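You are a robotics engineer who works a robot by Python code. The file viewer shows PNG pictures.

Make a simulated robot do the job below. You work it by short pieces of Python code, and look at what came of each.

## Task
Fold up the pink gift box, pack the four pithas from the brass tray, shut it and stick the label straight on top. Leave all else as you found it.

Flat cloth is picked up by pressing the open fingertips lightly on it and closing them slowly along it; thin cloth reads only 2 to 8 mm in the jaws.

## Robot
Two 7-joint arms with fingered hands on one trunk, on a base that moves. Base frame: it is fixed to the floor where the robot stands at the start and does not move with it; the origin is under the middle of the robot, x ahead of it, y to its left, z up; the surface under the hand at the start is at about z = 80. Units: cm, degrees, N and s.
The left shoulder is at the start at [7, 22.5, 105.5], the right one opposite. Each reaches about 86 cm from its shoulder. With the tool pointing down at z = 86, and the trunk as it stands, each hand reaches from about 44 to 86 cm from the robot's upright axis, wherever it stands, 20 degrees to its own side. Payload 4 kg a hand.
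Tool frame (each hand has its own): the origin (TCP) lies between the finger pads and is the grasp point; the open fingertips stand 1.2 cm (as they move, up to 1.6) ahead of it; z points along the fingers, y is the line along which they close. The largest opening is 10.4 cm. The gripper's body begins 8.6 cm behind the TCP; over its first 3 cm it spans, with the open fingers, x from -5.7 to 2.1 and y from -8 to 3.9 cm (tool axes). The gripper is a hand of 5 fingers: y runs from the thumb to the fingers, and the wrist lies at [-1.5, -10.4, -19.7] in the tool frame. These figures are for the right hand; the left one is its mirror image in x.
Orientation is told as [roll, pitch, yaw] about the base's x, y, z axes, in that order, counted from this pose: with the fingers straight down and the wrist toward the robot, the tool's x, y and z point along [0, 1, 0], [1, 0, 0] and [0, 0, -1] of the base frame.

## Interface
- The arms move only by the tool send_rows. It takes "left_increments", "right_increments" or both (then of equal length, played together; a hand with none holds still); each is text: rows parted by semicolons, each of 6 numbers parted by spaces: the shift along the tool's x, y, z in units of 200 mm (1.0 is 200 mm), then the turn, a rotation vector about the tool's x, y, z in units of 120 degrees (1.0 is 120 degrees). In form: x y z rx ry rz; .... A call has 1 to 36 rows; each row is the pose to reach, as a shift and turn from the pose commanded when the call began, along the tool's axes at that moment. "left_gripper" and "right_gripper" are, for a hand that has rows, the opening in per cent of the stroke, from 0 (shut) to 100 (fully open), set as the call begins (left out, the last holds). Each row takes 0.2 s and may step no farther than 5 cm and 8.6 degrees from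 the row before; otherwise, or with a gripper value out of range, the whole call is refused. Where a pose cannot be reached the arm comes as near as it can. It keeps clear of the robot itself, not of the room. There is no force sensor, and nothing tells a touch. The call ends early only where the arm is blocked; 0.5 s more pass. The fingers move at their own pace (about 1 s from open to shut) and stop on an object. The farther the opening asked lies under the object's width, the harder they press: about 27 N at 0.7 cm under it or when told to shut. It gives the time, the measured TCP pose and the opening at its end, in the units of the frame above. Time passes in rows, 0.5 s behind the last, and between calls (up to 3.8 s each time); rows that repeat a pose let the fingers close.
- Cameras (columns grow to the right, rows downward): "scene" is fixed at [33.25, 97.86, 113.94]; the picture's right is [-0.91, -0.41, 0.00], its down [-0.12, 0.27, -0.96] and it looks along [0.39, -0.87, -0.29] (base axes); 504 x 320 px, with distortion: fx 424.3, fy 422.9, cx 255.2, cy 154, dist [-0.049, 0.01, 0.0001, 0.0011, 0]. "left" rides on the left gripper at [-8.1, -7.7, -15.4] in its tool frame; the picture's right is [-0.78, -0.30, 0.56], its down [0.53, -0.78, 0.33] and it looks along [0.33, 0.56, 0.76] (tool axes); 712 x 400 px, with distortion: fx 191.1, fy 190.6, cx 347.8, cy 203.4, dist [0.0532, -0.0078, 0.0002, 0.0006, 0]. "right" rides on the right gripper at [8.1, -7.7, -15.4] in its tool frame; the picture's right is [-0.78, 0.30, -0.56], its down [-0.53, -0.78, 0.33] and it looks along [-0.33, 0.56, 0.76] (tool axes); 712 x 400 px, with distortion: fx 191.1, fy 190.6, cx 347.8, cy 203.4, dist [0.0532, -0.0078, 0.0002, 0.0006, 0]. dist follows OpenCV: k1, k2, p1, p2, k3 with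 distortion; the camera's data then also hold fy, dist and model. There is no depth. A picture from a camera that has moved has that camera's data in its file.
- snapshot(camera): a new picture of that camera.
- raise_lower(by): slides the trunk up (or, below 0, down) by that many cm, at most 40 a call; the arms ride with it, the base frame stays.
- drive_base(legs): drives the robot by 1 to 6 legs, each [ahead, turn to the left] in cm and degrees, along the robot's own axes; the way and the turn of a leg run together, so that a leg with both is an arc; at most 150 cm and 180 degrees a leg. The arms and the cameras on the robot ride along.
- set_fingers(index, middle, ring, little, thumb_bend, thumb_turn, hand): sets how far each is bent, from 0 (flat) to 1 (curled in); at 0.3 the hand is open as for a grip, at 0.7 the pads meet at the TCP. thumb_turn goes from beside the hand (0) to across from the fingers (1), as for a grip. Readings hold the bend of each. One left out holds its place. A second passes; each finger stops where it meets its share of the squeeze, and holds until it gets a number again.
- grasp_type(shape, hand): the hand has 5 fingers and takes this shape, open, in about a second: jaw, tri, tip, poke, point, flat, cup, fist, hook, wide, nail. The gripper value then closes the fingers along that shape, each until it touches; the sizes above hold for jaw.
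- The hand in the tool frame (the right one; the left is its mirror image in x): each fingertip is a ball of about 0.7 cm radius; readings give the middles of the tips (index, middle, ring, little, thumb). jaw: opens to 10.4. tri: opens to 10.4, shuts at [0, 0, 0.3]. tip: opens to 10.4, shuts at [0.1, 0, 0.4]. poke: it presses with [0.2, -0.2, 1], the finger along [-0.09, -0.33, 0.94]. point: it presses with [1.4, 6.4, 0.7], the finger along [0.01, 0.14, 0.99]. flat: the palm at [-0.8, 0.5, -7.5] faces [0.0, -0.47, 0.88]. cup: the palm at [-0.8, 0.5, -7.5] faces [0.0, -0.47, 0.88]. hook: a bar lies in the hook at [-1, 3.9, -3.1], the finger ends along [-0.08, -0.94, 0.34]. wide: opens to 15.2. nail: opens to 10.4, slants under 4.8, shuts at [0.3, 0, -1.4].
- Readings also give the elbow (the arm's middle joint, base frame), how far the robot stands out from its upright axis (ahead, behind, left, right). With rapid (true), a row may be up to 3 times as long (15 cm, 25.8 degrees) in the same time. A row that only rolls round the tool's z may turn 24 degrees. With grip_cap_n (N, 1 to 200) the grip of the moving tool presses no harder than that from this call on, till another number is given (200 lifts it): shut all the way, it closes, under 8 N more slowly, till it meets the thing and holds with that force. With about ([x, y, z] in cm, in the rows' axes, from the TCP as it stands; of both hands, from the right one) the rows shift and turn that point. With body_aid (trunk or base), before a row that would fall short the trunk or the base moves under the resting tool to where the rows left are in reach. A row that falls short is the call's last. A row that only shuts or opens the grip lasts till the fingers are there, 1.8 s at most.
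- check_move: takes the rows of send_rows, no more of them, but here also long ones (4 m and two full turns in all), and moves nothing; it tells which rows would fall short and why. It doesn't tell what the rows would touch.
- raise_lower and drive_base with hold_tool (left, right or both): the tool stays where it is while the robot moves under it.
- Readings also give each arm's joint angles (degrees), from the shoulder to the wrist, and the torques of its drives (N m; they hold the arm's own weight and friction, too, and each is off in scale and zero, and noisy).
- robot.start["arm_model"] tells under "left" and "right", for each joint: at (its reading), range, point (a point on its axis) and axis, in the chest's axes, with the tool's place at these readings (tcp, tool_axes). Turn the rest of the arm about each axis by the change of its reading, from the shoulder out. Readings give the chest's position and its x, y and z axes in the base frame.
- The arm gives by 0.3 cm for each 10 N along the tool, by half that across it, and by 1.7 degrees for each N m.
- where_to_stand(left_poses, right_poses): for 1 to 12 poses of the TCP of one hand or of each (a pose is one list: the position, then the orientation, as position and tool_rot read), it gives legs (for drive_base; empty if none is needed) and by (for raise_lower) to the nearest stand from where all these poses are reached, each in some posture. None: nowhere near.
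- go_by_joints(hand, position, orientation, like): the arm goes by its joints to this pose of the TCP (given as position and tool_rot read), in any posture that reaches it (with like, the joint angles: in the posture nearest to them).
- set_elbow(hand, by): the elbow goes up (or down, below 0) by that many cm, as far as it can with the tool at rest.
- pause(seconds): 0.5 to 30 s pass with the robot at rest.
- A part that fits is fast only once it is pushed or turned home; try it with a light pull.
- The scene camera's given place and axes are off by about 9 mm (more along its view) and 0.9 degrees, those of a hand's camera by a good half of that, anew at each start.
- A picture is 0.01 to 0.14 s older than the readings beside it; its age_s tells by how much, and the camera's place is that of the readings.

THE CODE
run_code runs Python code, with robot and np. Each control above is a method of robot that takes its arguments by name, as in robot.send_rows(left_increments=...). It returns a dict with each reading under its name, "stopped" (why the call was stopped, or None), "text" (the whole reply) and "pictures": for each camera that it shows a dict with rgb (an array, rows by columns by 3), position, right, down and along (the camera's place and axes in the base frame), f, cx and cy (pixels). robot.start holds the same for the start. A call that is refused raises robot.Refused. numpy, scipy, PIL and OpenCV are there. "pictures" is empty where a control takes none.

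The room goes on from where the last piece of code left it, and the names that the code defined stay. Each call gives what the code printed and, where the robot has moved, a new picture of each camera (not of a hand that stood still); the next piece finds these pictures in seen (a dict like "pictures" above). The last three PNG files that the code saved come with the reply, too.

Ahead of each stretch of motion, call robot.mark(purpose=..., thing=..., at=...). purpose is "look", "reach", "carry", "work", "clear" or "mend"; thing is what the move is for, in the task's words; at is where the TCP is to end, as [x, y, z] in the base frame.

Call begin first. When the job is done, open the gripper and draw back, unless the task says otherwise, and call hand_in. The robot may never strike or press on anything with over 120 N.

Request:
begin()

```text
The code runs in /workdir/runs/start0.
time_s: 0.0
left_position: [47.49, 18.93, 92.15]
left_tool_rot: [-0.1, 0.0, 0.0]
left_opening: 10.36
left_shape: jaw
left_bend: [0.3, 0.3, 0.3, 0.3, 0.3, 0.97]
left_fingertips: [[-0.6, 5.86, 0.32], [1.16, 5.87, 0.34], [2.77, 5.94, -0.01], [4.27, 5.69, -1.81], [-0.05, -5.98, 0.23]]
left_joint angles: [53.7, 38.5, -32.0, 129.8, 46.6, -115.1, 52.3]
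left_joint torques: [12.4, 2.06, 4.93, 1.55, -0.55, 0.43, 0.22]
left_elbow: [29.43, 42.24, 91.15]
right_position: [43.14, -25.98, 101.24]
right_tool_rot: [0.0, 0.0, 0.0]
right_opening: 10.36
right_shape: jaw
right_bend: [0.3, 0.3, 0.3, 0.3, 0.3, 0.97]
right_fingertips: [[0.65, 5.88, 0.34], [-1.13, 5.86, 0.37], [-2.82, 5.88, -0.04], [-4.3, 5.64, -1.91], [-0.01, -5.91, 0.2]]
right_joint angles: [72.7, 59.5, -33.3, 130.6, 74.9, -110.4, 55.4]
right_joint torques: [9.82, 2.87, 5.33, -1.8, -0.5, 0.78, -0.16]
right_elbow: [24.34, -50.78, 101.76]
trunk travel left (down, up): [-55.0, 39.0]
robot x, y, heading: [-0.17, 0.25, 0.1]
stands out: [55.1, 27.0, 49.9, 58.3]
chest position: [-0.03, 0.0, 105.4]
chest axes: [[1.0, 0.0, -0.0002], [0.0, 1.0, 0.0], [0.0002, 0.0, 1.0]]
at 0 s; pictures: scene, right, left
```

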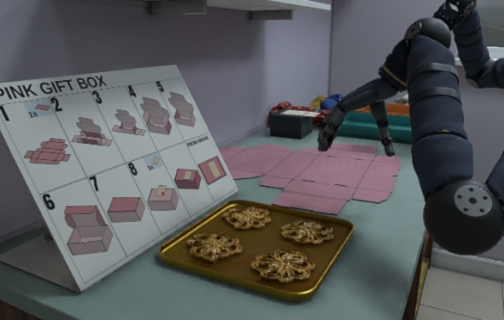

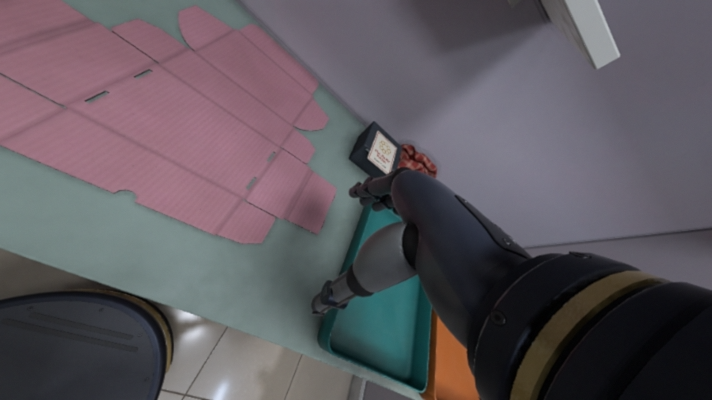

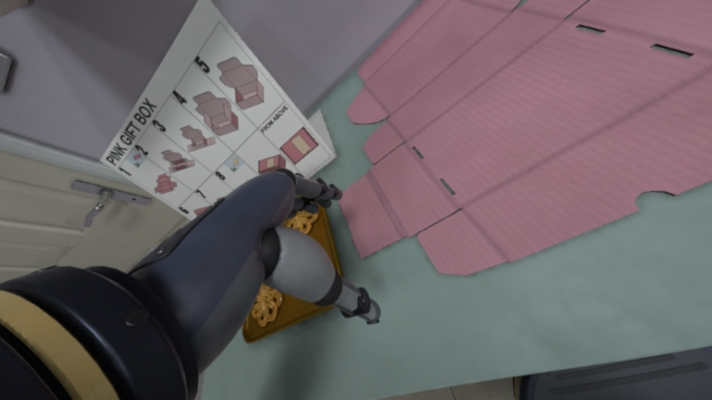

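```python
from PIL import Image
import cv2, json
print(robot.start.keys())
for k,v in robot.start['pictures'].items():
    print(k,{a:(b if a!='rgb' else b.shape) for a,b in v.items()})
print(robot.start['arm_model'])
P=robot.start['pictures']
def up(p,s,name,box=None):
    im=p['rgb'] if isinstance(p,dict) else p
    if box: im=im[box[1]:box[3],box[0]:box[2]]
    Image.fromarray(cv2.resize(np.ascontiguousarray(im),None,fx=s,fy=s,interpolation=cv2.INTER_CUBIC)).save(name)
up(P['scene'],5,'a.png',(0,50,260,300))
up(P['left'],2.4,'b.png')
up(P['right'],2.4,'c.png')
```

```text
dict_keys(['stopped', 'text', 'time_s', 'left_position', 'left_tool_rot', 'left_opening', 'left_shape', 'left_bend', 'left_fingertips', 'left_joint angles', 'left_joint torques', 'left_elbow', 'right_position', 'right_tool_rot', 'right_opening', 'right_shape', 'right_bend', 'right_fingertips', 'right_joint angles', 'right_joint torques', 'right_elbow', 'trunk travel left (down, up)', 'robot x, y, heading', 'stands out', 'chest position', 'chest axes', 'pictures', 'arm_model'])
scene {'position': array([ 33.25,  97.86, 113.94]), 'right': array([-0.9121, -0.4099,  0.    ]), 'down': array([-0.1197,  0.2664, -0.9564]), 'along': array([ 0.3921, -0.8724, -0.292 ]), 'f': 424.3, 'cx': 255.2, 'cy': 154.0, 'fy': 422.9, 'dist': array([-0.049 ,  0.01  ,  0.0001,  0.0011,  0.    ]), 'model': 'radial', 'age_s': 0.027, 'rgb': (320, 504, 3)}
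right {'position': array([ 35.42, -18.  , 116.71]), 'right': array([ 0.2941, -0.776 ,  0.5579]), 'down': array([-0.7776, -0.5337, -0.3323]), 'along': array([ 0.5557, -0.3361, -0.7604]), 'f': 191.1, 'cx': 347.8, 'cy': 203.4, 'fy': 190.6, 'dist': array([ 0.0532, -0.0078,  0.0002,  0.0006,  0.    ]), 'model': 'radial', 'age_s': 0.048, 'rgb': (400, 712, 3)}
left {'position': array([ 39.81,  10.72, 107.57]), 'right': array([-0.2968, -0.7758, -0.5568]), 'down': array([-0.776 ,  0.5358, -0.3327]), 'along': array([ 0.5565,  0.3334, -0.7611]), 'f': 191.1, 'cx': 347.8, 'cy': 203.4, 'fy': 190.6, 'dist': array([ 0.0532, -0.0078,  0.0002,  0.0006,  0.    ]), 'model': 'radial', 'age_s': 0.035, 'rgb': (400, 712, 3)}
{'left': {'at': [53.7, 38.5, -31.95, 129.79, 46.62, -115.13, 52.33], 'range': [[-66.0, 170.0], [-23.0, 147.0], [-147.0, 147.0], [2.0, 144.0], [-164.0, 164.0], [-115.0, 115.0], [-172.0, 172.0]], 'point': [[6.98, 15.5, 0.01], [6.98, 22.5, 0.01], [13.23, 28.67, -4.58], [29.34, 42.22, -14.3], [33.13, 35.54, -7.72], [37.06, 20.43, 6.45], [40.37, 20.43, 2.06]], 'axis': [[0.0, -1.0, 0.0], [0.5919, 0.0, 0.806], [-0.6308, -0.6226, 0.4632], [0.1126, -0.664, -0.7392], [-0.1862, 0.7166, -0.6721], [-0.6321, -0.6111, -0.4764], [-0.6019, 0.0, 0.7986]], 'slides': [False, False, False, False, False, False, False], 'tcp': [47.51, 18.93, -13.27], 'tool_axes': [[0.0, 1.0, 0.0], [1.0, 0.0, 0.0001], [0.0001, 0.0, -1.0]]}, 'right': {'at': [72.72, 59.52, -33.27, 130.59, 74.85, -110.36, 55.43], 'range': [[-66.0, 170.0], [-23.0, 147.0], [-147.0, 147.0], [2.0, 144.0], [-164.0, 164.0], [-115.0, 115.0], [-172.0, 172.0]], 'point': [[6.98, -15.5, 0.01], [6.98, -22.5, 0.01], [11.78, -31.03, -1.48], [24.37, -50.38, -3.64], [28.16, -43.67, 2.91], [32.71, -27.39, 15.51], [36.02, -27.4, 11.12]], 'axis': [[0.0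, -1.0, 0.0], [-0.2968, 0.0, -0.9549], [0.4843, -0.8619, -0.1505], [-0.5252, -0.424, 0.7378], [0.2162, 0.7721, 0.5976], [0.6572, -0.5677, 0.4957], [0.6017, -0.0009, -0.7987]], 'slides': [False, False, False, False, False, False, False], 'tcp': [43.16, -25.91, -4.22], 'tool_axes': [[0.0009, 1.0, -0.0004], [1.0, -0.0009, -0.0001], [-0.0001, -0.0004, -1.0]]}}
at 0 s; pictures: a.png, b.png, c.png
```

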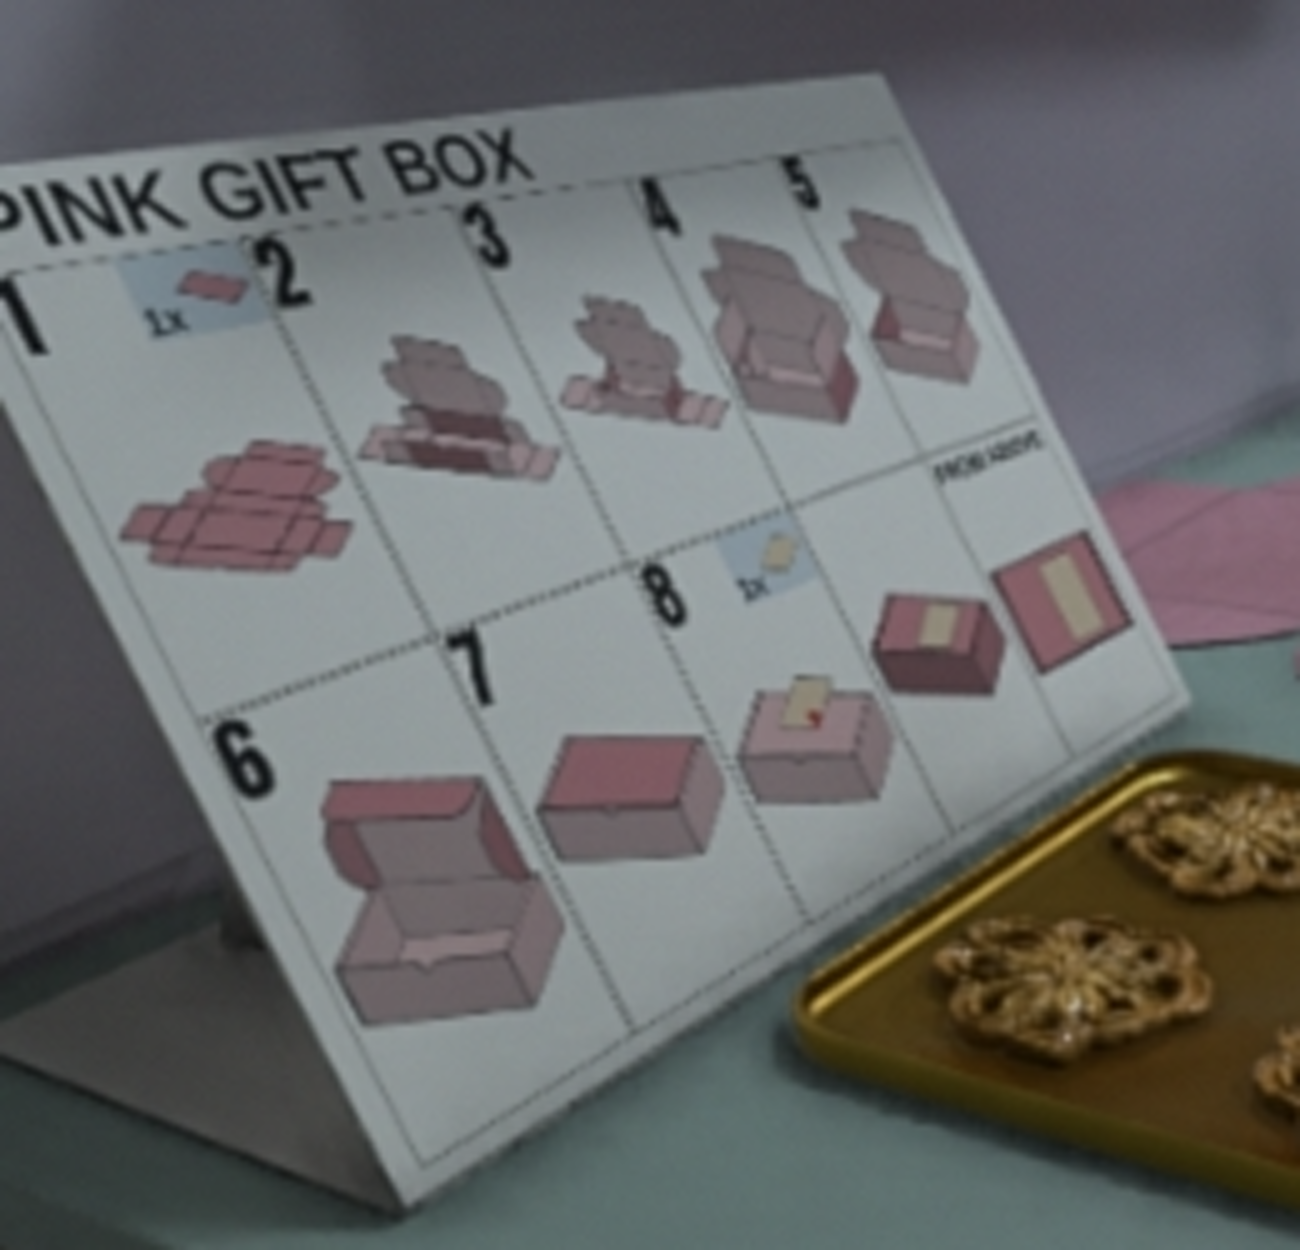

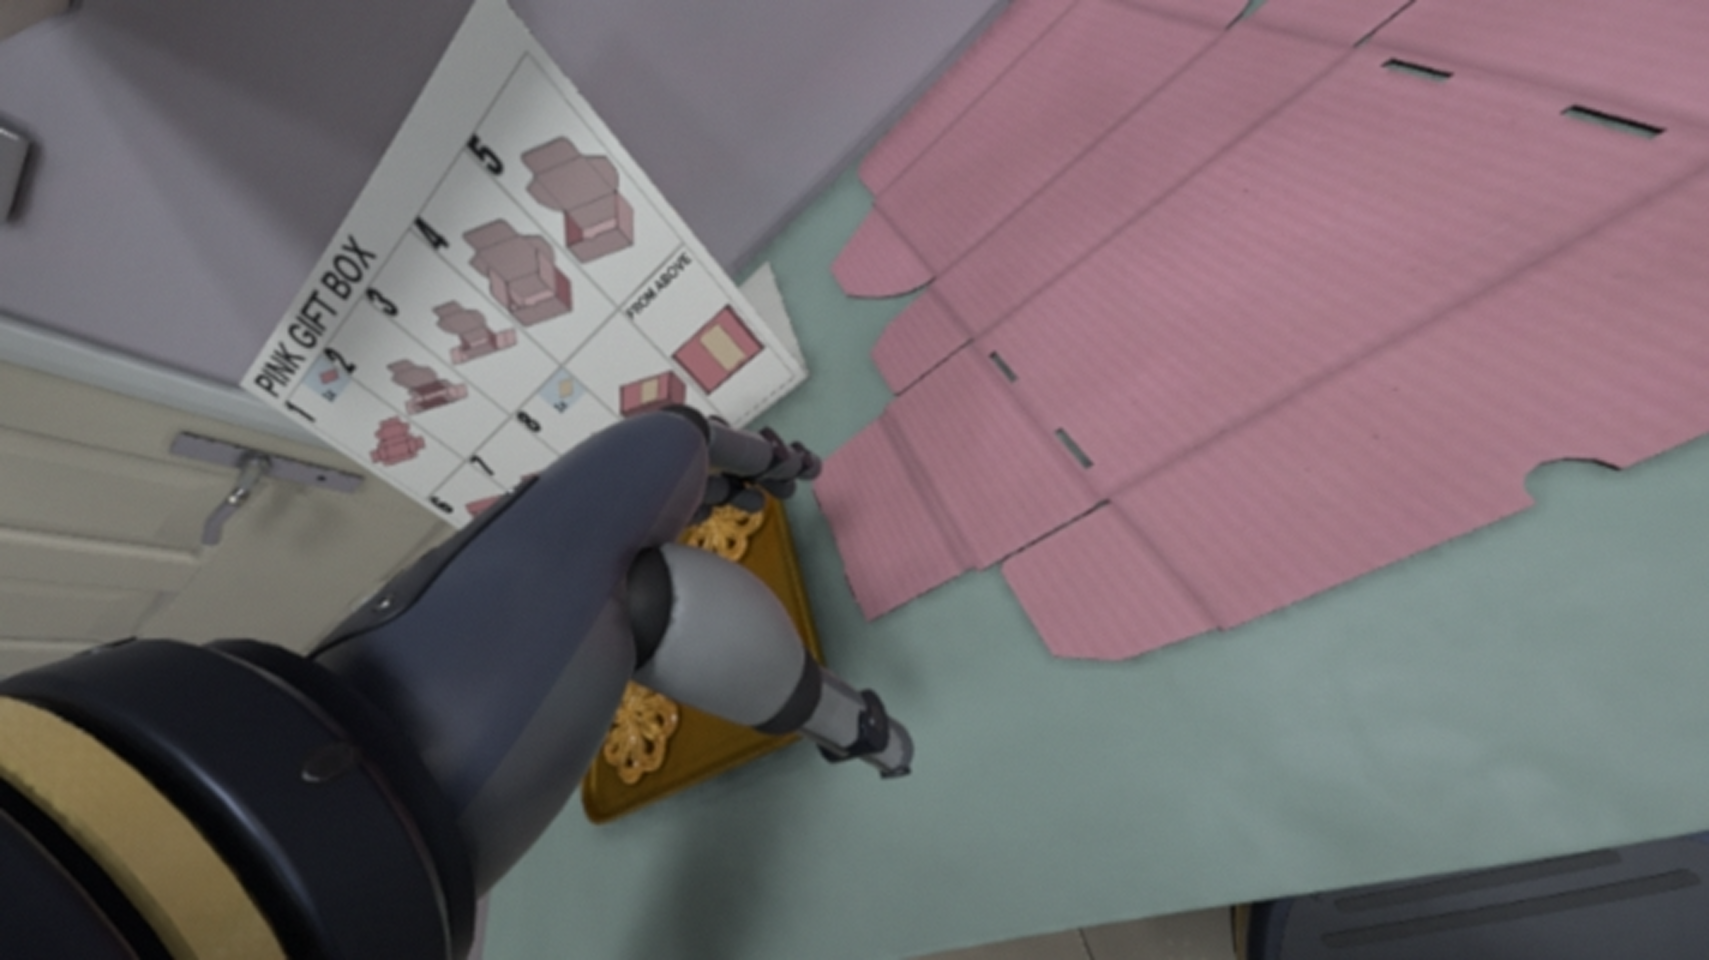

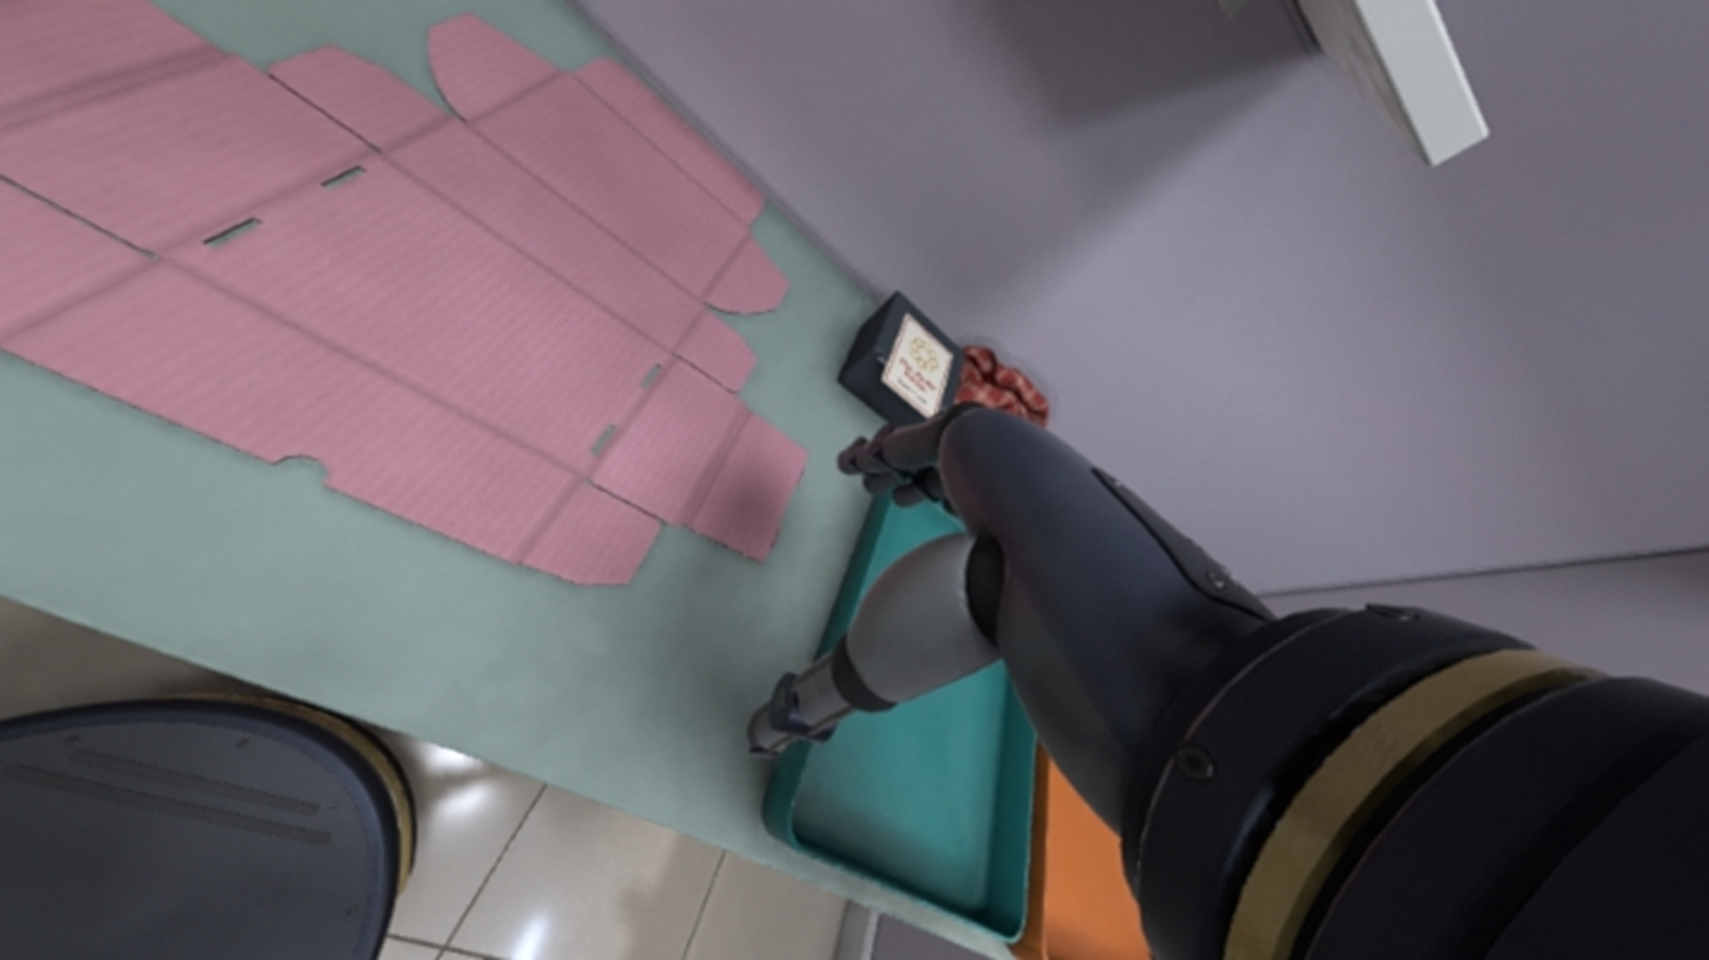

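```python
from scipy.spatial.transform import Rotation as Rot
from PIL import ImageDraw
def Kd(c):
    return np.array([[c['f'],0,c['cx']],[0,c['fy'],c['cy']],[0,0,1.]]),np.array(c['dist'],float)
def Rc(c): return np.array([c['right'],c['down'],c['along']],float)
def proj(c,X):
    X=np.asarray(X,float); sh=X.shape[:-1]; X=X.reshape(-1,3)
    Y=(X-c['position'])@Rc(c).T
    z=np.where(Y[:,2]>1e-3,Y[:,2],np.nan)
    x=Y[:,0]/z;y=Y[:,1]/z;r2=x*x+y*y
    k1,k2,p1,p2,k3=c['dist']
    d=1+k1*r2+k2*r2*r2+k3*r2**3
    xd=x*d+2*p1*x*y+p2*(r2+2*x*x); yd=y*d+p1*(r2+2*y*y)+2*p2*x*y
    uv=np.stack([c['f']*xd+c['cx'],c['fy']*yd+c['cy']],1)
    uv[r2>5.5]=np.nan
    return uv.reshape(sh+(2,))
def ray(c,uv):
    K,D=Kd(c)
    p=cv2.undistortPointsIter(np.array(uv,float).reshape(-1,1,2),K,D,None,None,(3,100,1e-9)).reshape(-1,2)
    d=np.c_[p,np.ones(len(p))]@Rc(c)
    d/=np.linalg.norm(d,axis=1)[:,None]
    return d[0] if np.ndim(uv)==1 else d
def onz(c,uv,z=80):
    d=ray(c,uv); t=(z-c['position'][2])/d[...,2]
    return c['position']+d*np.asarray(t)[...,None]
def tri(obs):
    A=np.zeros((3,3));b=np.zeros(3)
    for c,uv in obs:
        d=ray(c,uv);M=np.eye(3)-np.outer(d,d);A+=M;b+=M@c['position']
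    X=np.linalg.solve(A,b)
    return X,[np.round(proj(c,X)-uv,1) for c,uv in obs]
def ortho(c,z=80,xr=(25,100),yr=(-45,60),s=14,grid=5,name=None):
    # image up=+x, left=+y
    xs=xr[1]-(np.arange(int((xr[1]-xr[0])*s))+.5)/s; ys=yr[1]-(np.arange(int((yr[1]-yr[0])*s))+.5)/s
    Y,X=np.meshgrid(ys,xs)
    uv=np.nan_to_num(proj(c,np.stack([X,Y,np.full_like(X,z)],-1)),nan=-10).astype(np.float32)
    im=cv2.remap(c['rgb'],uv[...,0],uv[...,1],cv2.INTER_CUBIC)
    I=Image.fromarray(im); D=ImageDraw.Draw(I,'RGBA')
    if grid:
        for x in np.arange(np.ceil(xr[0]/grid)*grid,xr[1],grid):
            v=(xr[1]-x)*s; D.line([(0,v),(I.size[0],v)],fill=(255,255,0,70)); D.text((2,v),'%g'%x,fill=(255,255,0))
        for y in np.arange(np.ceil(yr[0]/grid)*grid,yr[1],grid):
            u=(yr[1]-y)*s; D.line([(u,0),(u,I.size[1])],fill=(255,255,0,70)); D.text((u+2,2),'%g'%y,fill=(255,255,0))
    if name: I.save(name)
    return I
ortho(P['left'],name='a.png');ortho(P['right'],name='b.png');ortho(P['scene'],yr=(-45,70),name='c.png')
```

```text
at 0 s; pictures: a.png, b.png, c.png
```

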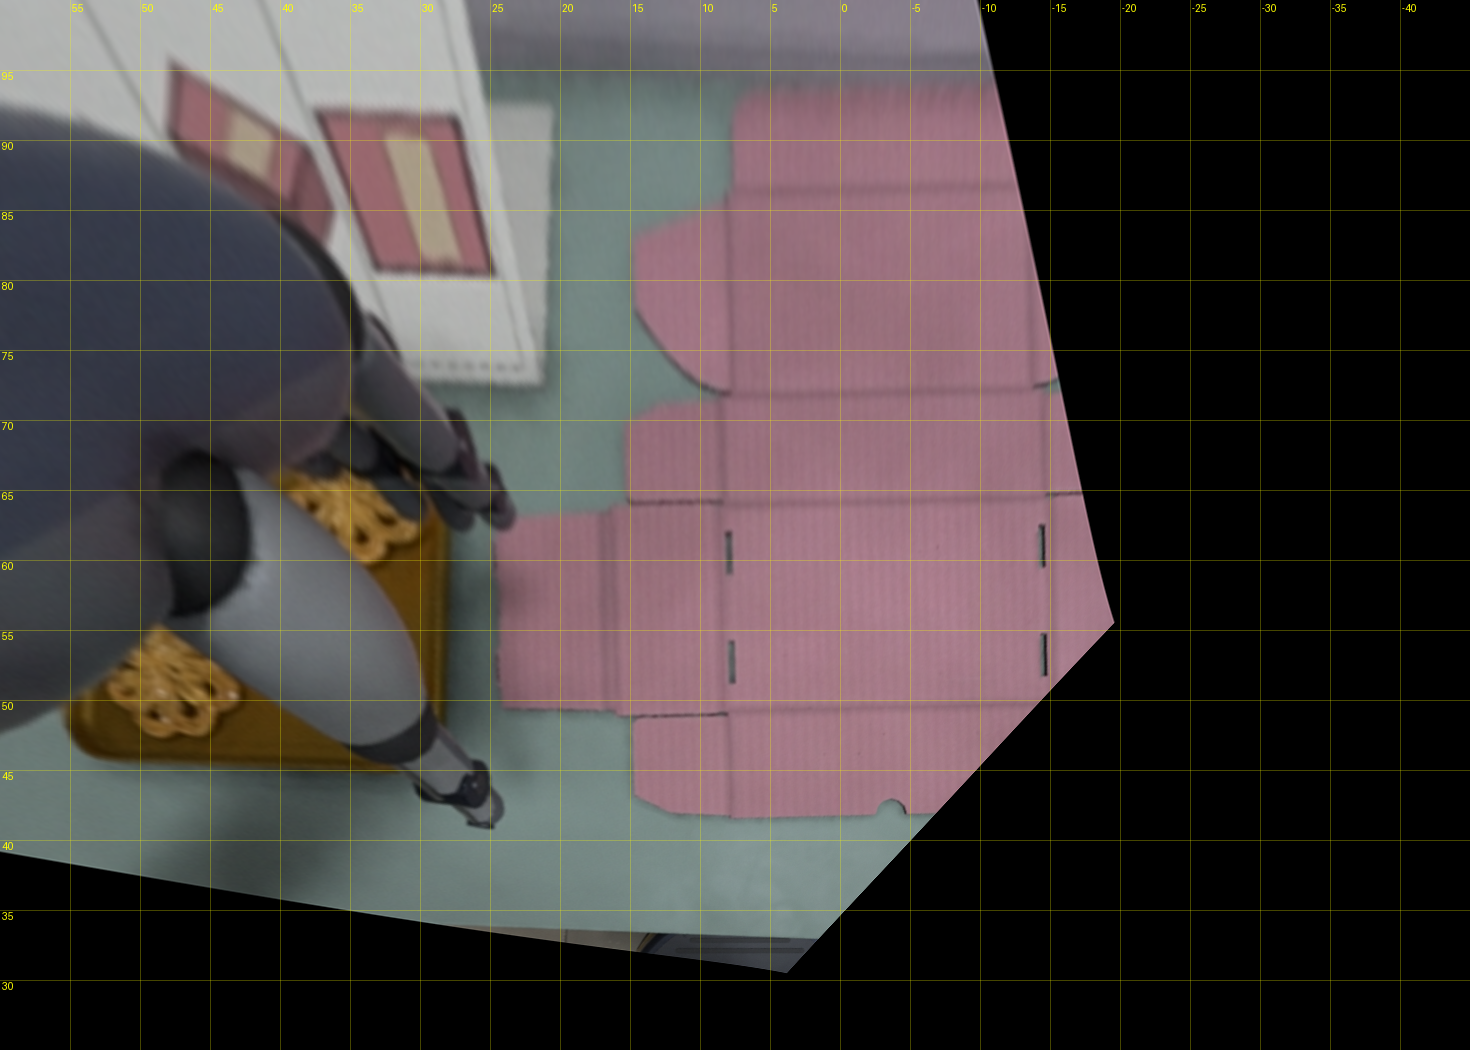

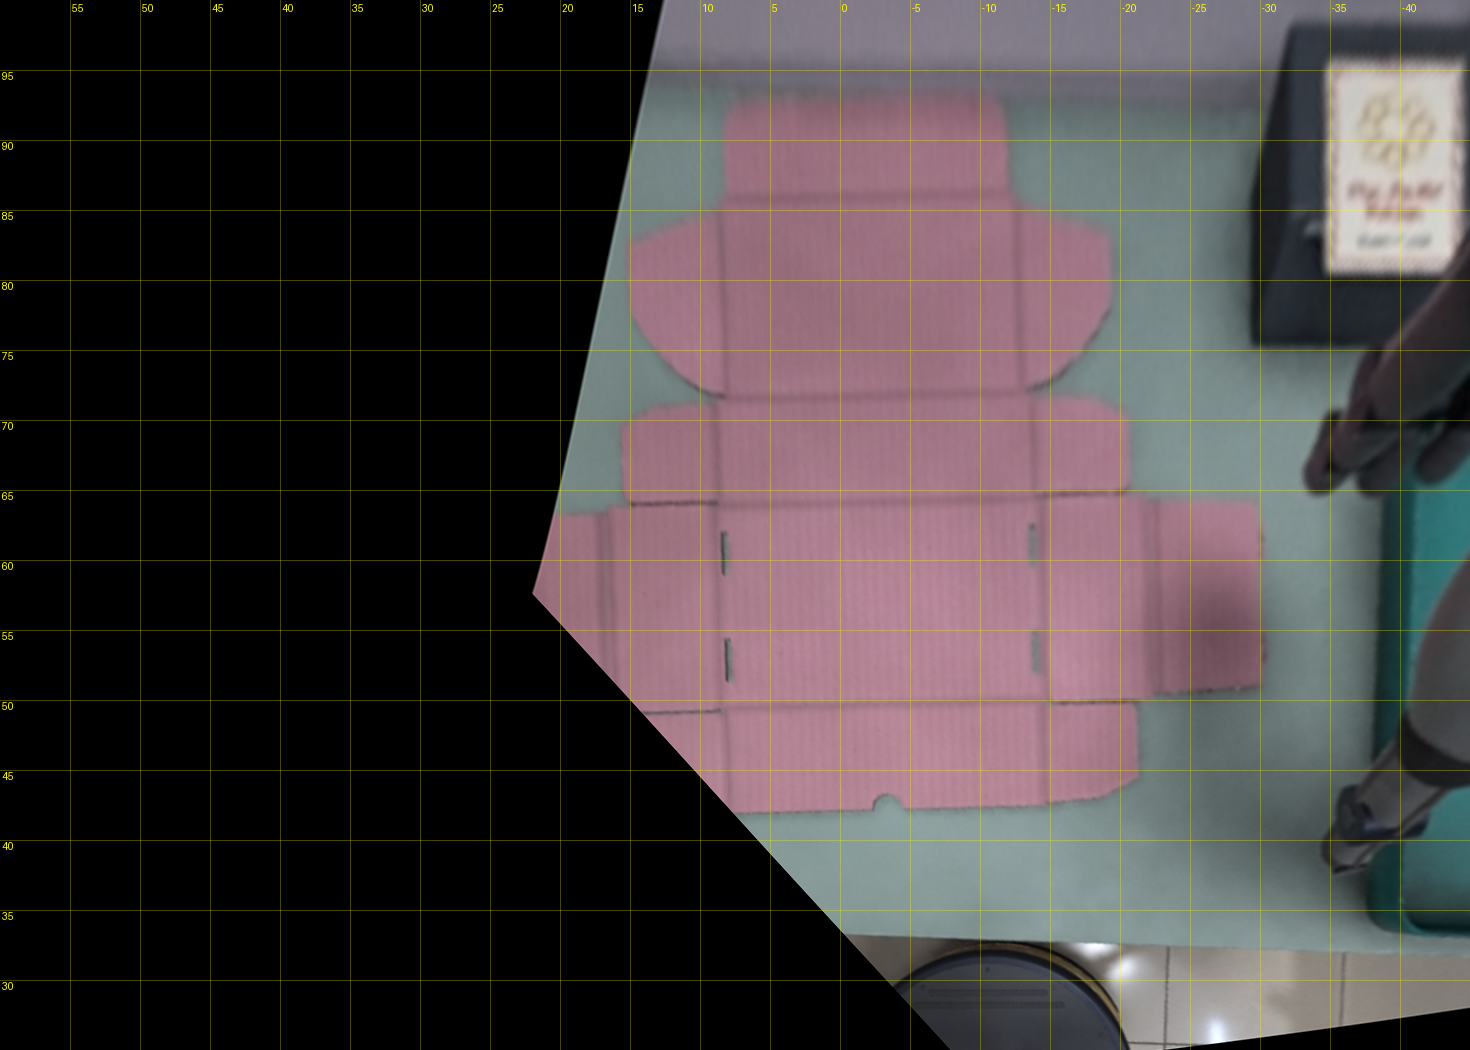

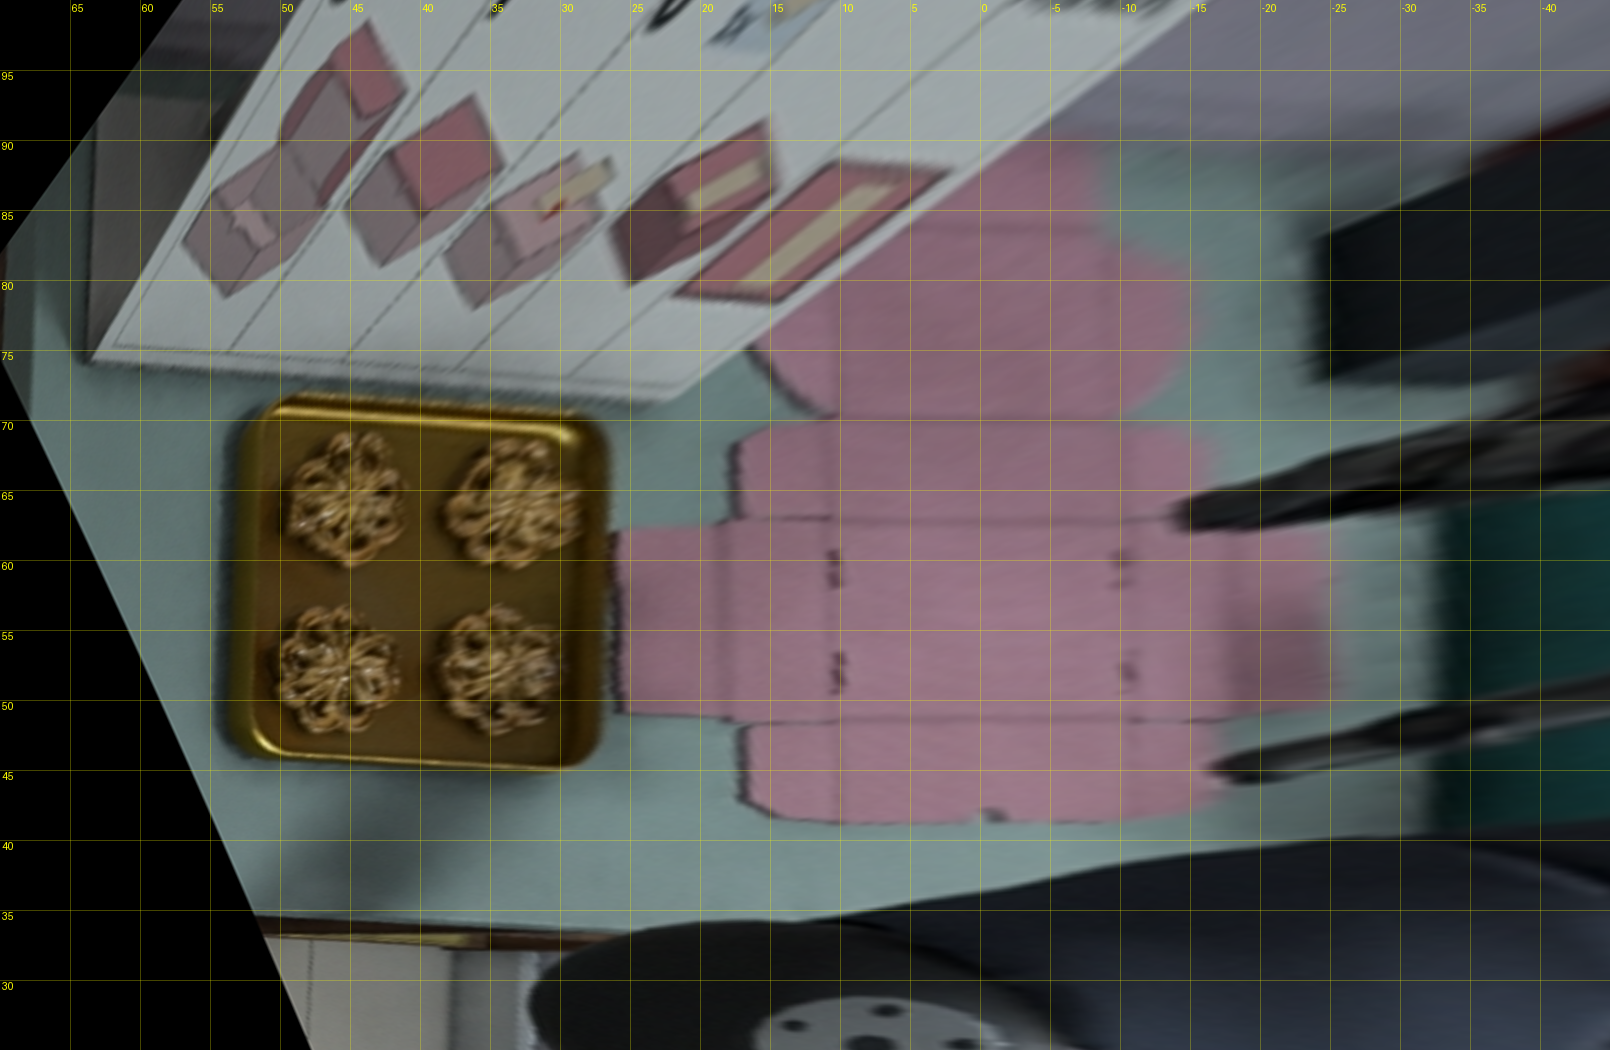

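```python
R0=np.array([[0,1,0],[1,0,0],[0,0,-1.]]).T
def Rof(rpy): return Rot.from_euler('xyz',rpy,degrees=True).as_matrix()@R0
def rpyof(R): return Rot.from_matrix(R@R0.T).as_euler('xyz',degrees=True)
def tips(r,h):
    return np.array(r[h+'_position'])+np.array(r[h+'_fingertips'])@Rof(r[h+'_tool_rot']).T
def zoom(c,box,s,pts=None,gain=1,name=None,lines=None,ticks=True):
    im=c['rgb'][box[1]:box[3],box[0]:box[2]].astype(float)
    im=(255*np.clip(im/255*gain,0,1)).astype(np.uint8)
    I=Image.fromarray(cv2.resize(im,None,fx=s,fy=s,interpolation=cv2.INTER_CUBIC));D=ImageDraw.Draw(I,'RGBA')
    f=lambda uv:((uv[0]-box[0]+.5)*s,(uv[1]-box[1]+.5)*s)
    if ticks:
        st=10 if s>=5 else 20 if s>=3 else 50
        for u in range(-(-box[0]//st)*st,box[2],st):
            x=f((u,0))[0];D.line([(x,0),(x,8)],fill=(255,255,0));D.text((x+2,8),str(u),fill=(255,255,0))
        for v in range(-(-box[1]//st)*st,box[3],st):
            y=f((0,v))[1];D.line([(0,y),(8,y)],fill=(255,255,0));D.text((10,y-5),str(v),fill=(255,255,0))
    if pts is not None:
        for X in pts:
            rad=X[3] if len(X)>3 else 0
            uv=proj(c,X[:3])
            if np.isnan(uv).any(): continue
            x,y=f(uv)
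            r=max(2,rad*c['f']/((np.array(X[:3])-c['position'])@c['along'])*s)
            D.ellipse([x-r,y-r,x+r,y+r],outline=(0,255,0))
    if lines is not None:
        for L in lines:
            L=np.array(L,float)
            Q=np.concatenate([np.linspace(L[i],L[i+1],12) for i in range(len(L)-1)])
            uv=proj(c,Q)
            for a,b in zip(uv[:-1],uv[1:]):
                if not(np.isnan(a).any() or np.isnan(b).any()): D.line([f(a),f(b)],fill=(0,255,255,170))
    if name:I.save(name)
    return I
def hcat(ims,name):
    W=sum(i.size[0] for i in ims);H=max(i.size[1] for i in ims);o=Image.new('RGB',(W,H));x=0
    for i in ims:o.paste(i,(x,0));x+=i.size[0]
    o.save(name)
S=robot.start
hcat([zoom(P['left'],(280,160,400,340),6,[list(t)+[.7] for t in tips(S,'left')],1.5),zoom(P['right'],(295,160,415,340),6,[list(t)+[.7] for t in tips(S,'right')],1.5)],'a.png')
zoom(P['scene'],(200,80,440,230),7,[list(t)+[.7] for t in tips(S,'right')],1.4,'b.png')
hcat([zoom(P['right'],(335,105,455,195),8,None,1.4),zoom(P['left'],(190,30,330,180),6,None,1.2)],'c.png')
```

```text
at 0 s; pictures: a.png, b.png, c.png
```

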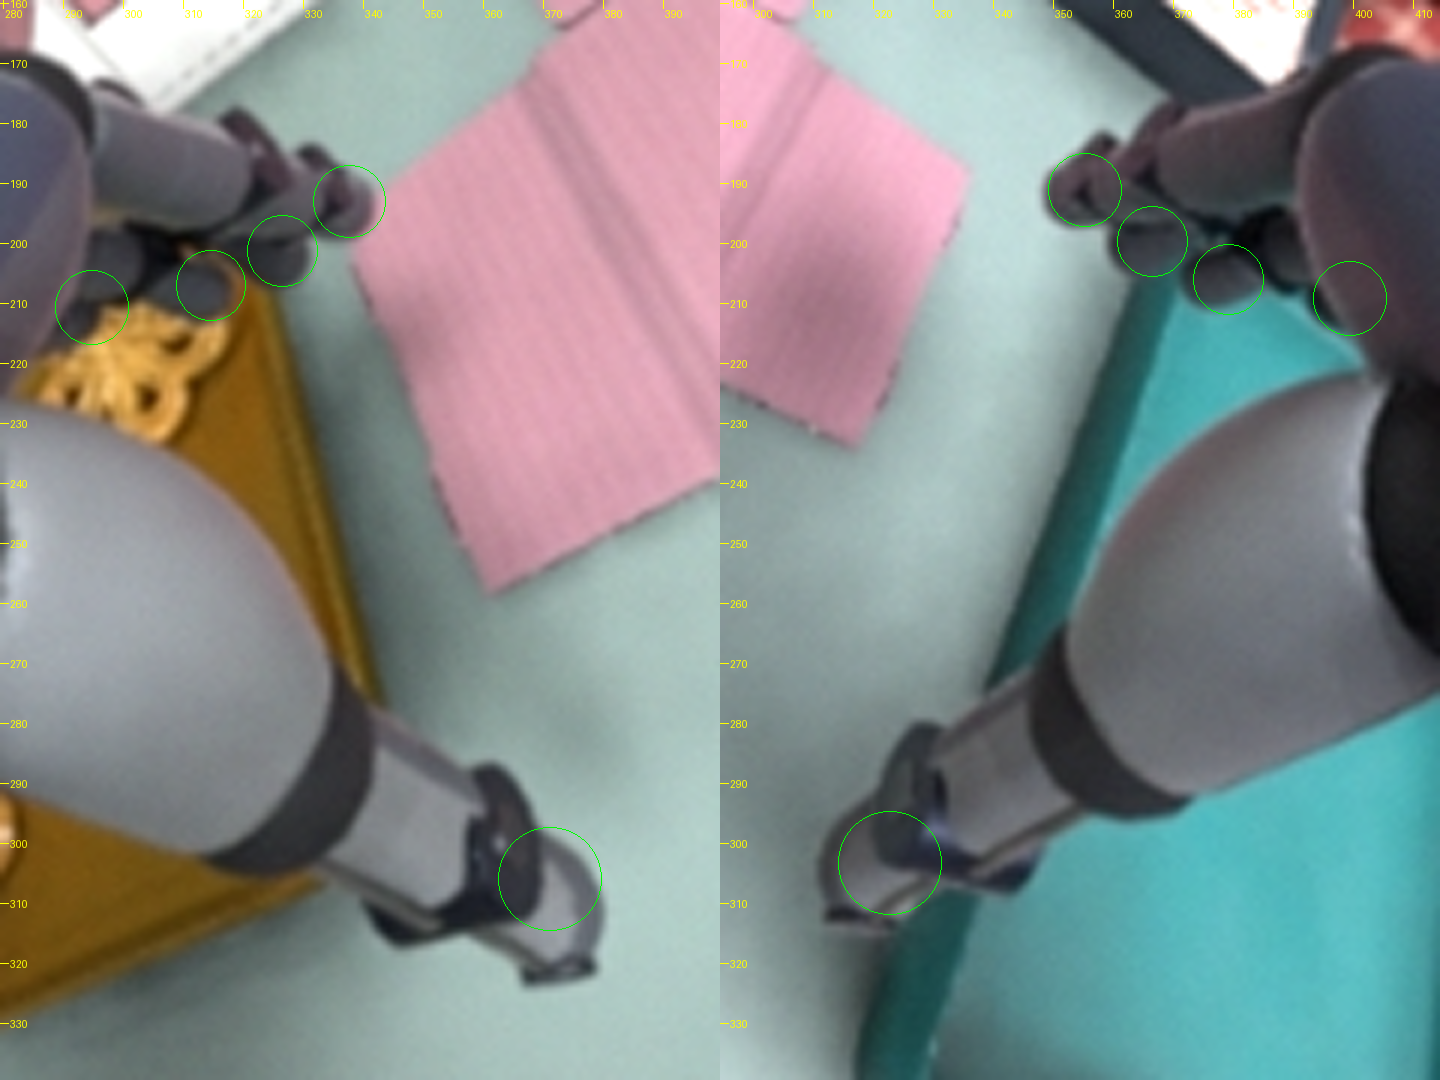

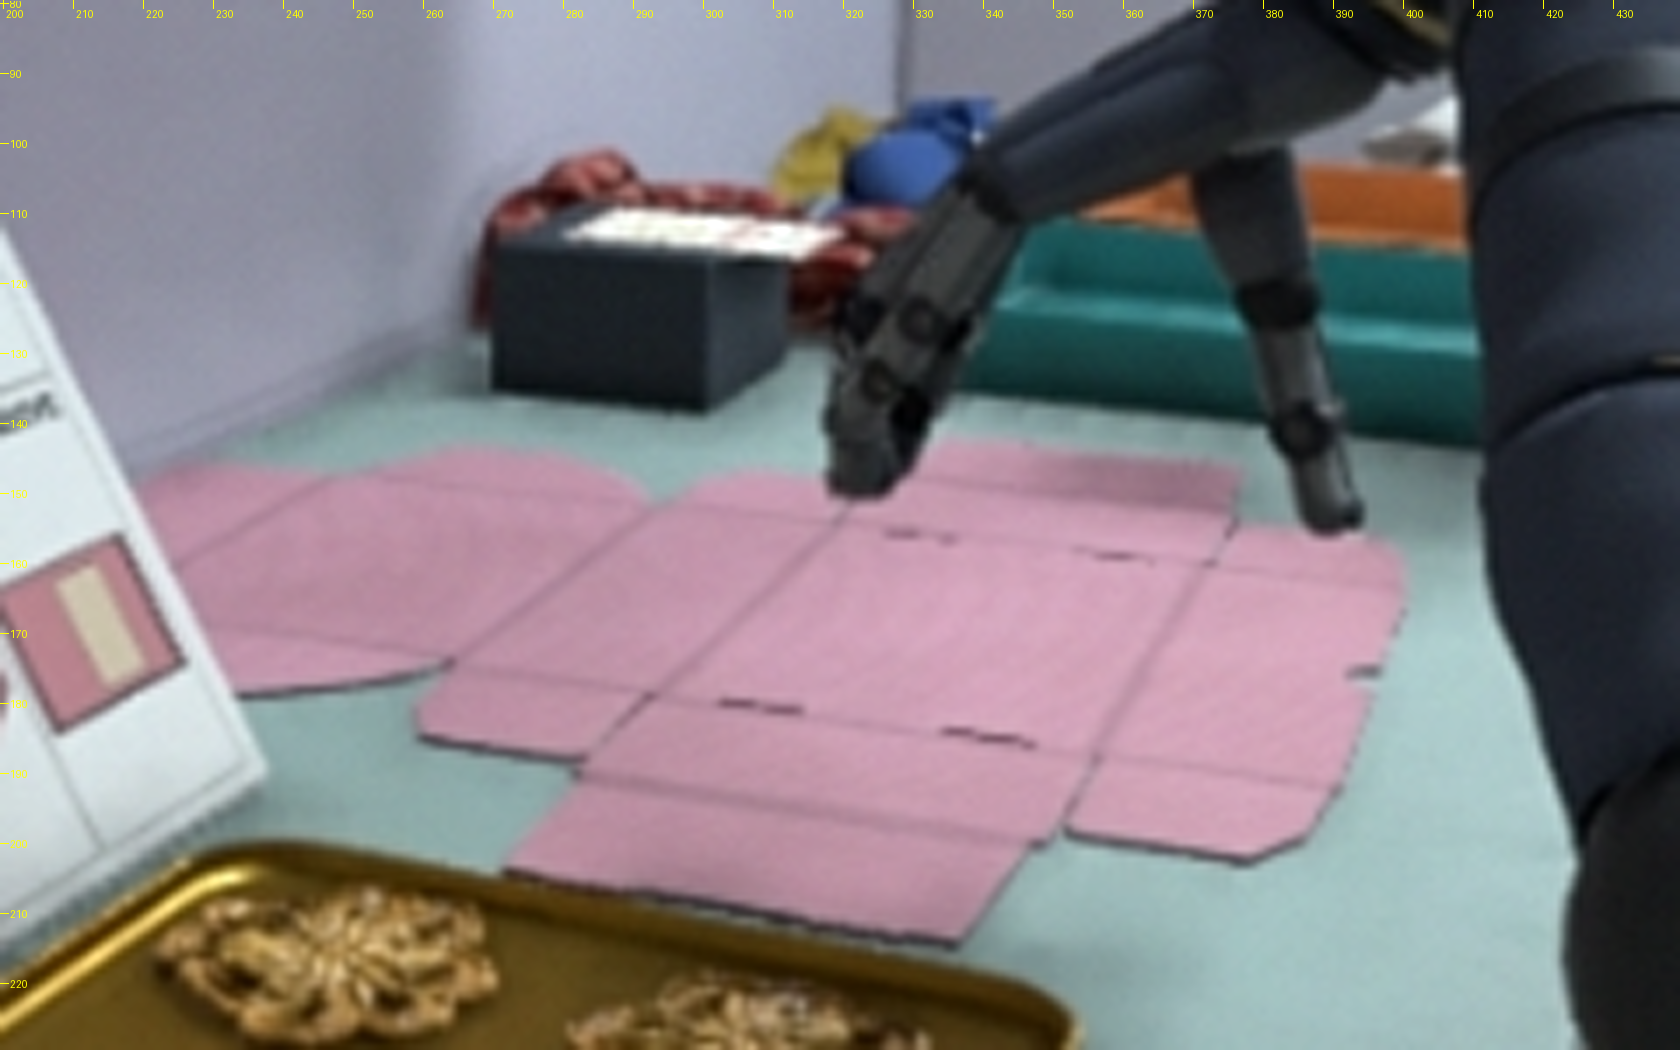

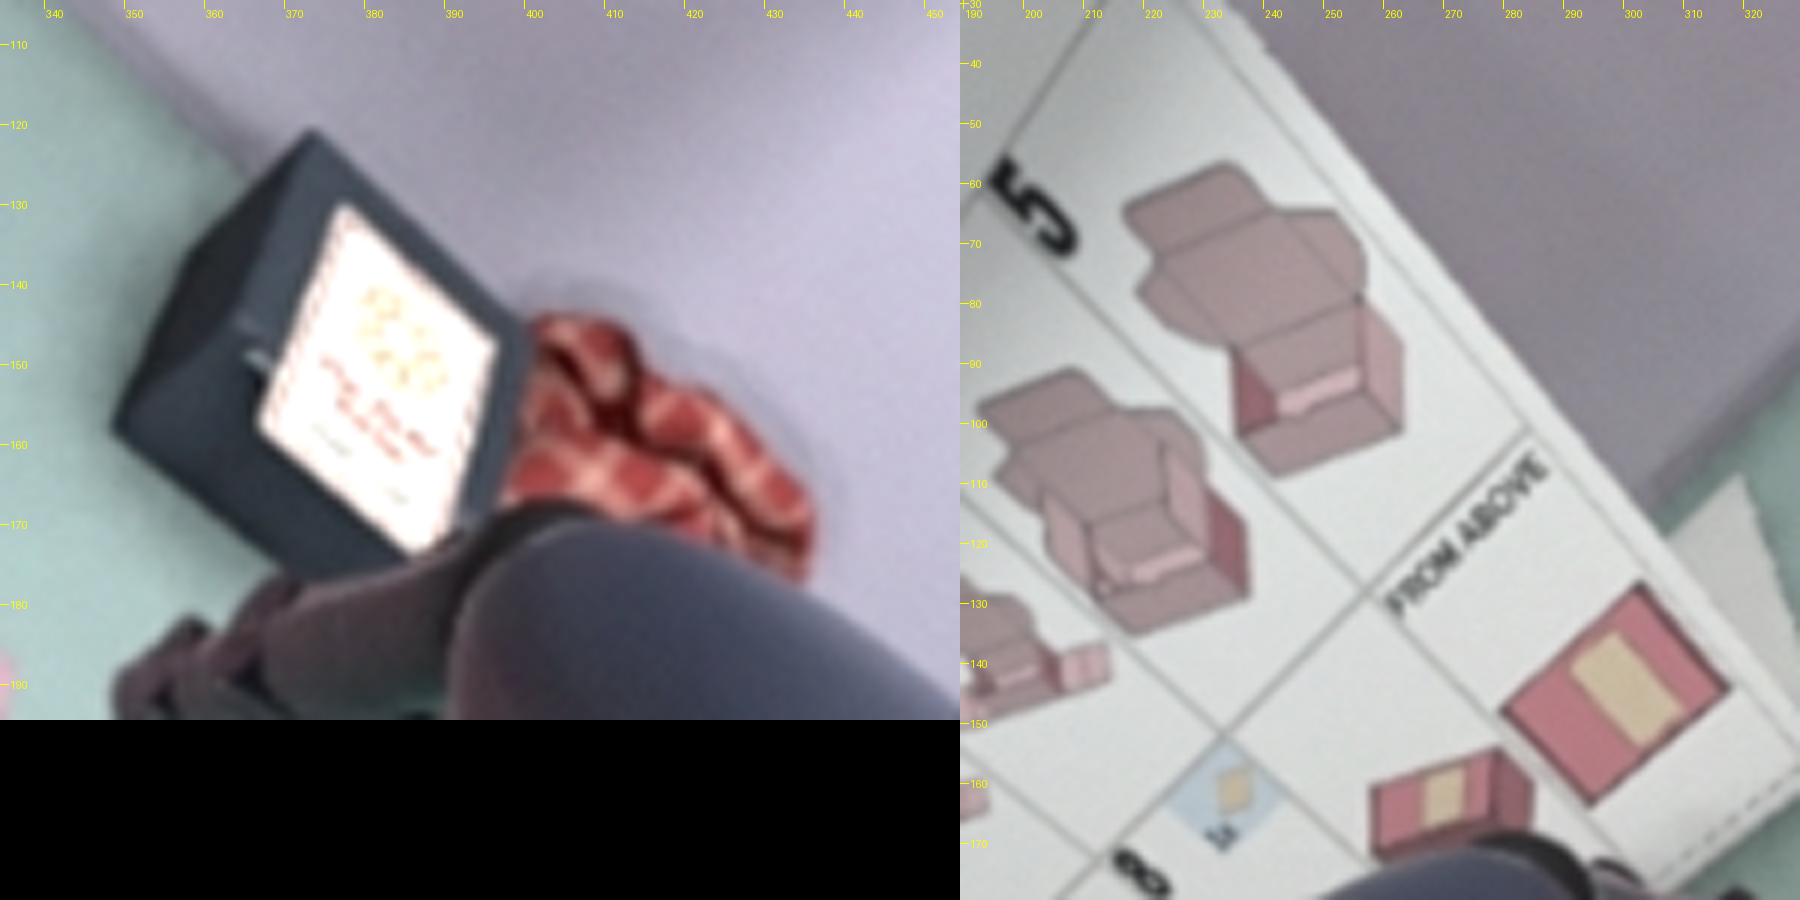

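```python
def ortho2(c,z,xr,yr,s,name=None,gain=None,grid=5):
    I=ortho(c,z,xr,yr,s,grid=0)
    a=np.array(I).astype(float)
    if gain is None:
        g=a[a.sum(2)>0]; lo,hi=np.percentile(g,2),np.percentile(g,99.5)
        a=(a-lo)/(hi-lo)*255
    else: a=a*gain
    I=Image.fromarray(np.clip(a,0,255).astype(np.uint8));D=ImageDraw.Draw(I,'RGBA')
    for x in np.arange(np.ceil(xr[0]),xr[1]):
        v=(xr[1]-x)*s; D.line([(0,v),(12 if x%grid==0 else 5,v)],fill=(255,255,0))
        if x%grid==0:D.text((14,v-5),'%g'%x,fill=(255,255,0))
    for y in np.arange(np.ceil(yr[0]),yr[1]):
        u=(yr[1]-y)*s; D.line([(u,0),(u,12 if y%grid==0 else 5)],fill=(255,255,0))
        if y%grid==0:D.text((u-5,14),'%g'%y,fill=(255,255,0))
    if name:I.save(name)
    return I
ortho2(P['left'],80,(38,98),(-33,27),25,'a.png');ortho2(P['right'],80,(38,98),(-33,27),25,'b.png')
zoom(P['scene'],(150,120,410,310),7,[list(t)+[.7] for t in tips(S,'left')],1.4,'c.png')
```

```text
at 0 s; pictures: a.png, b.png, c.png
```

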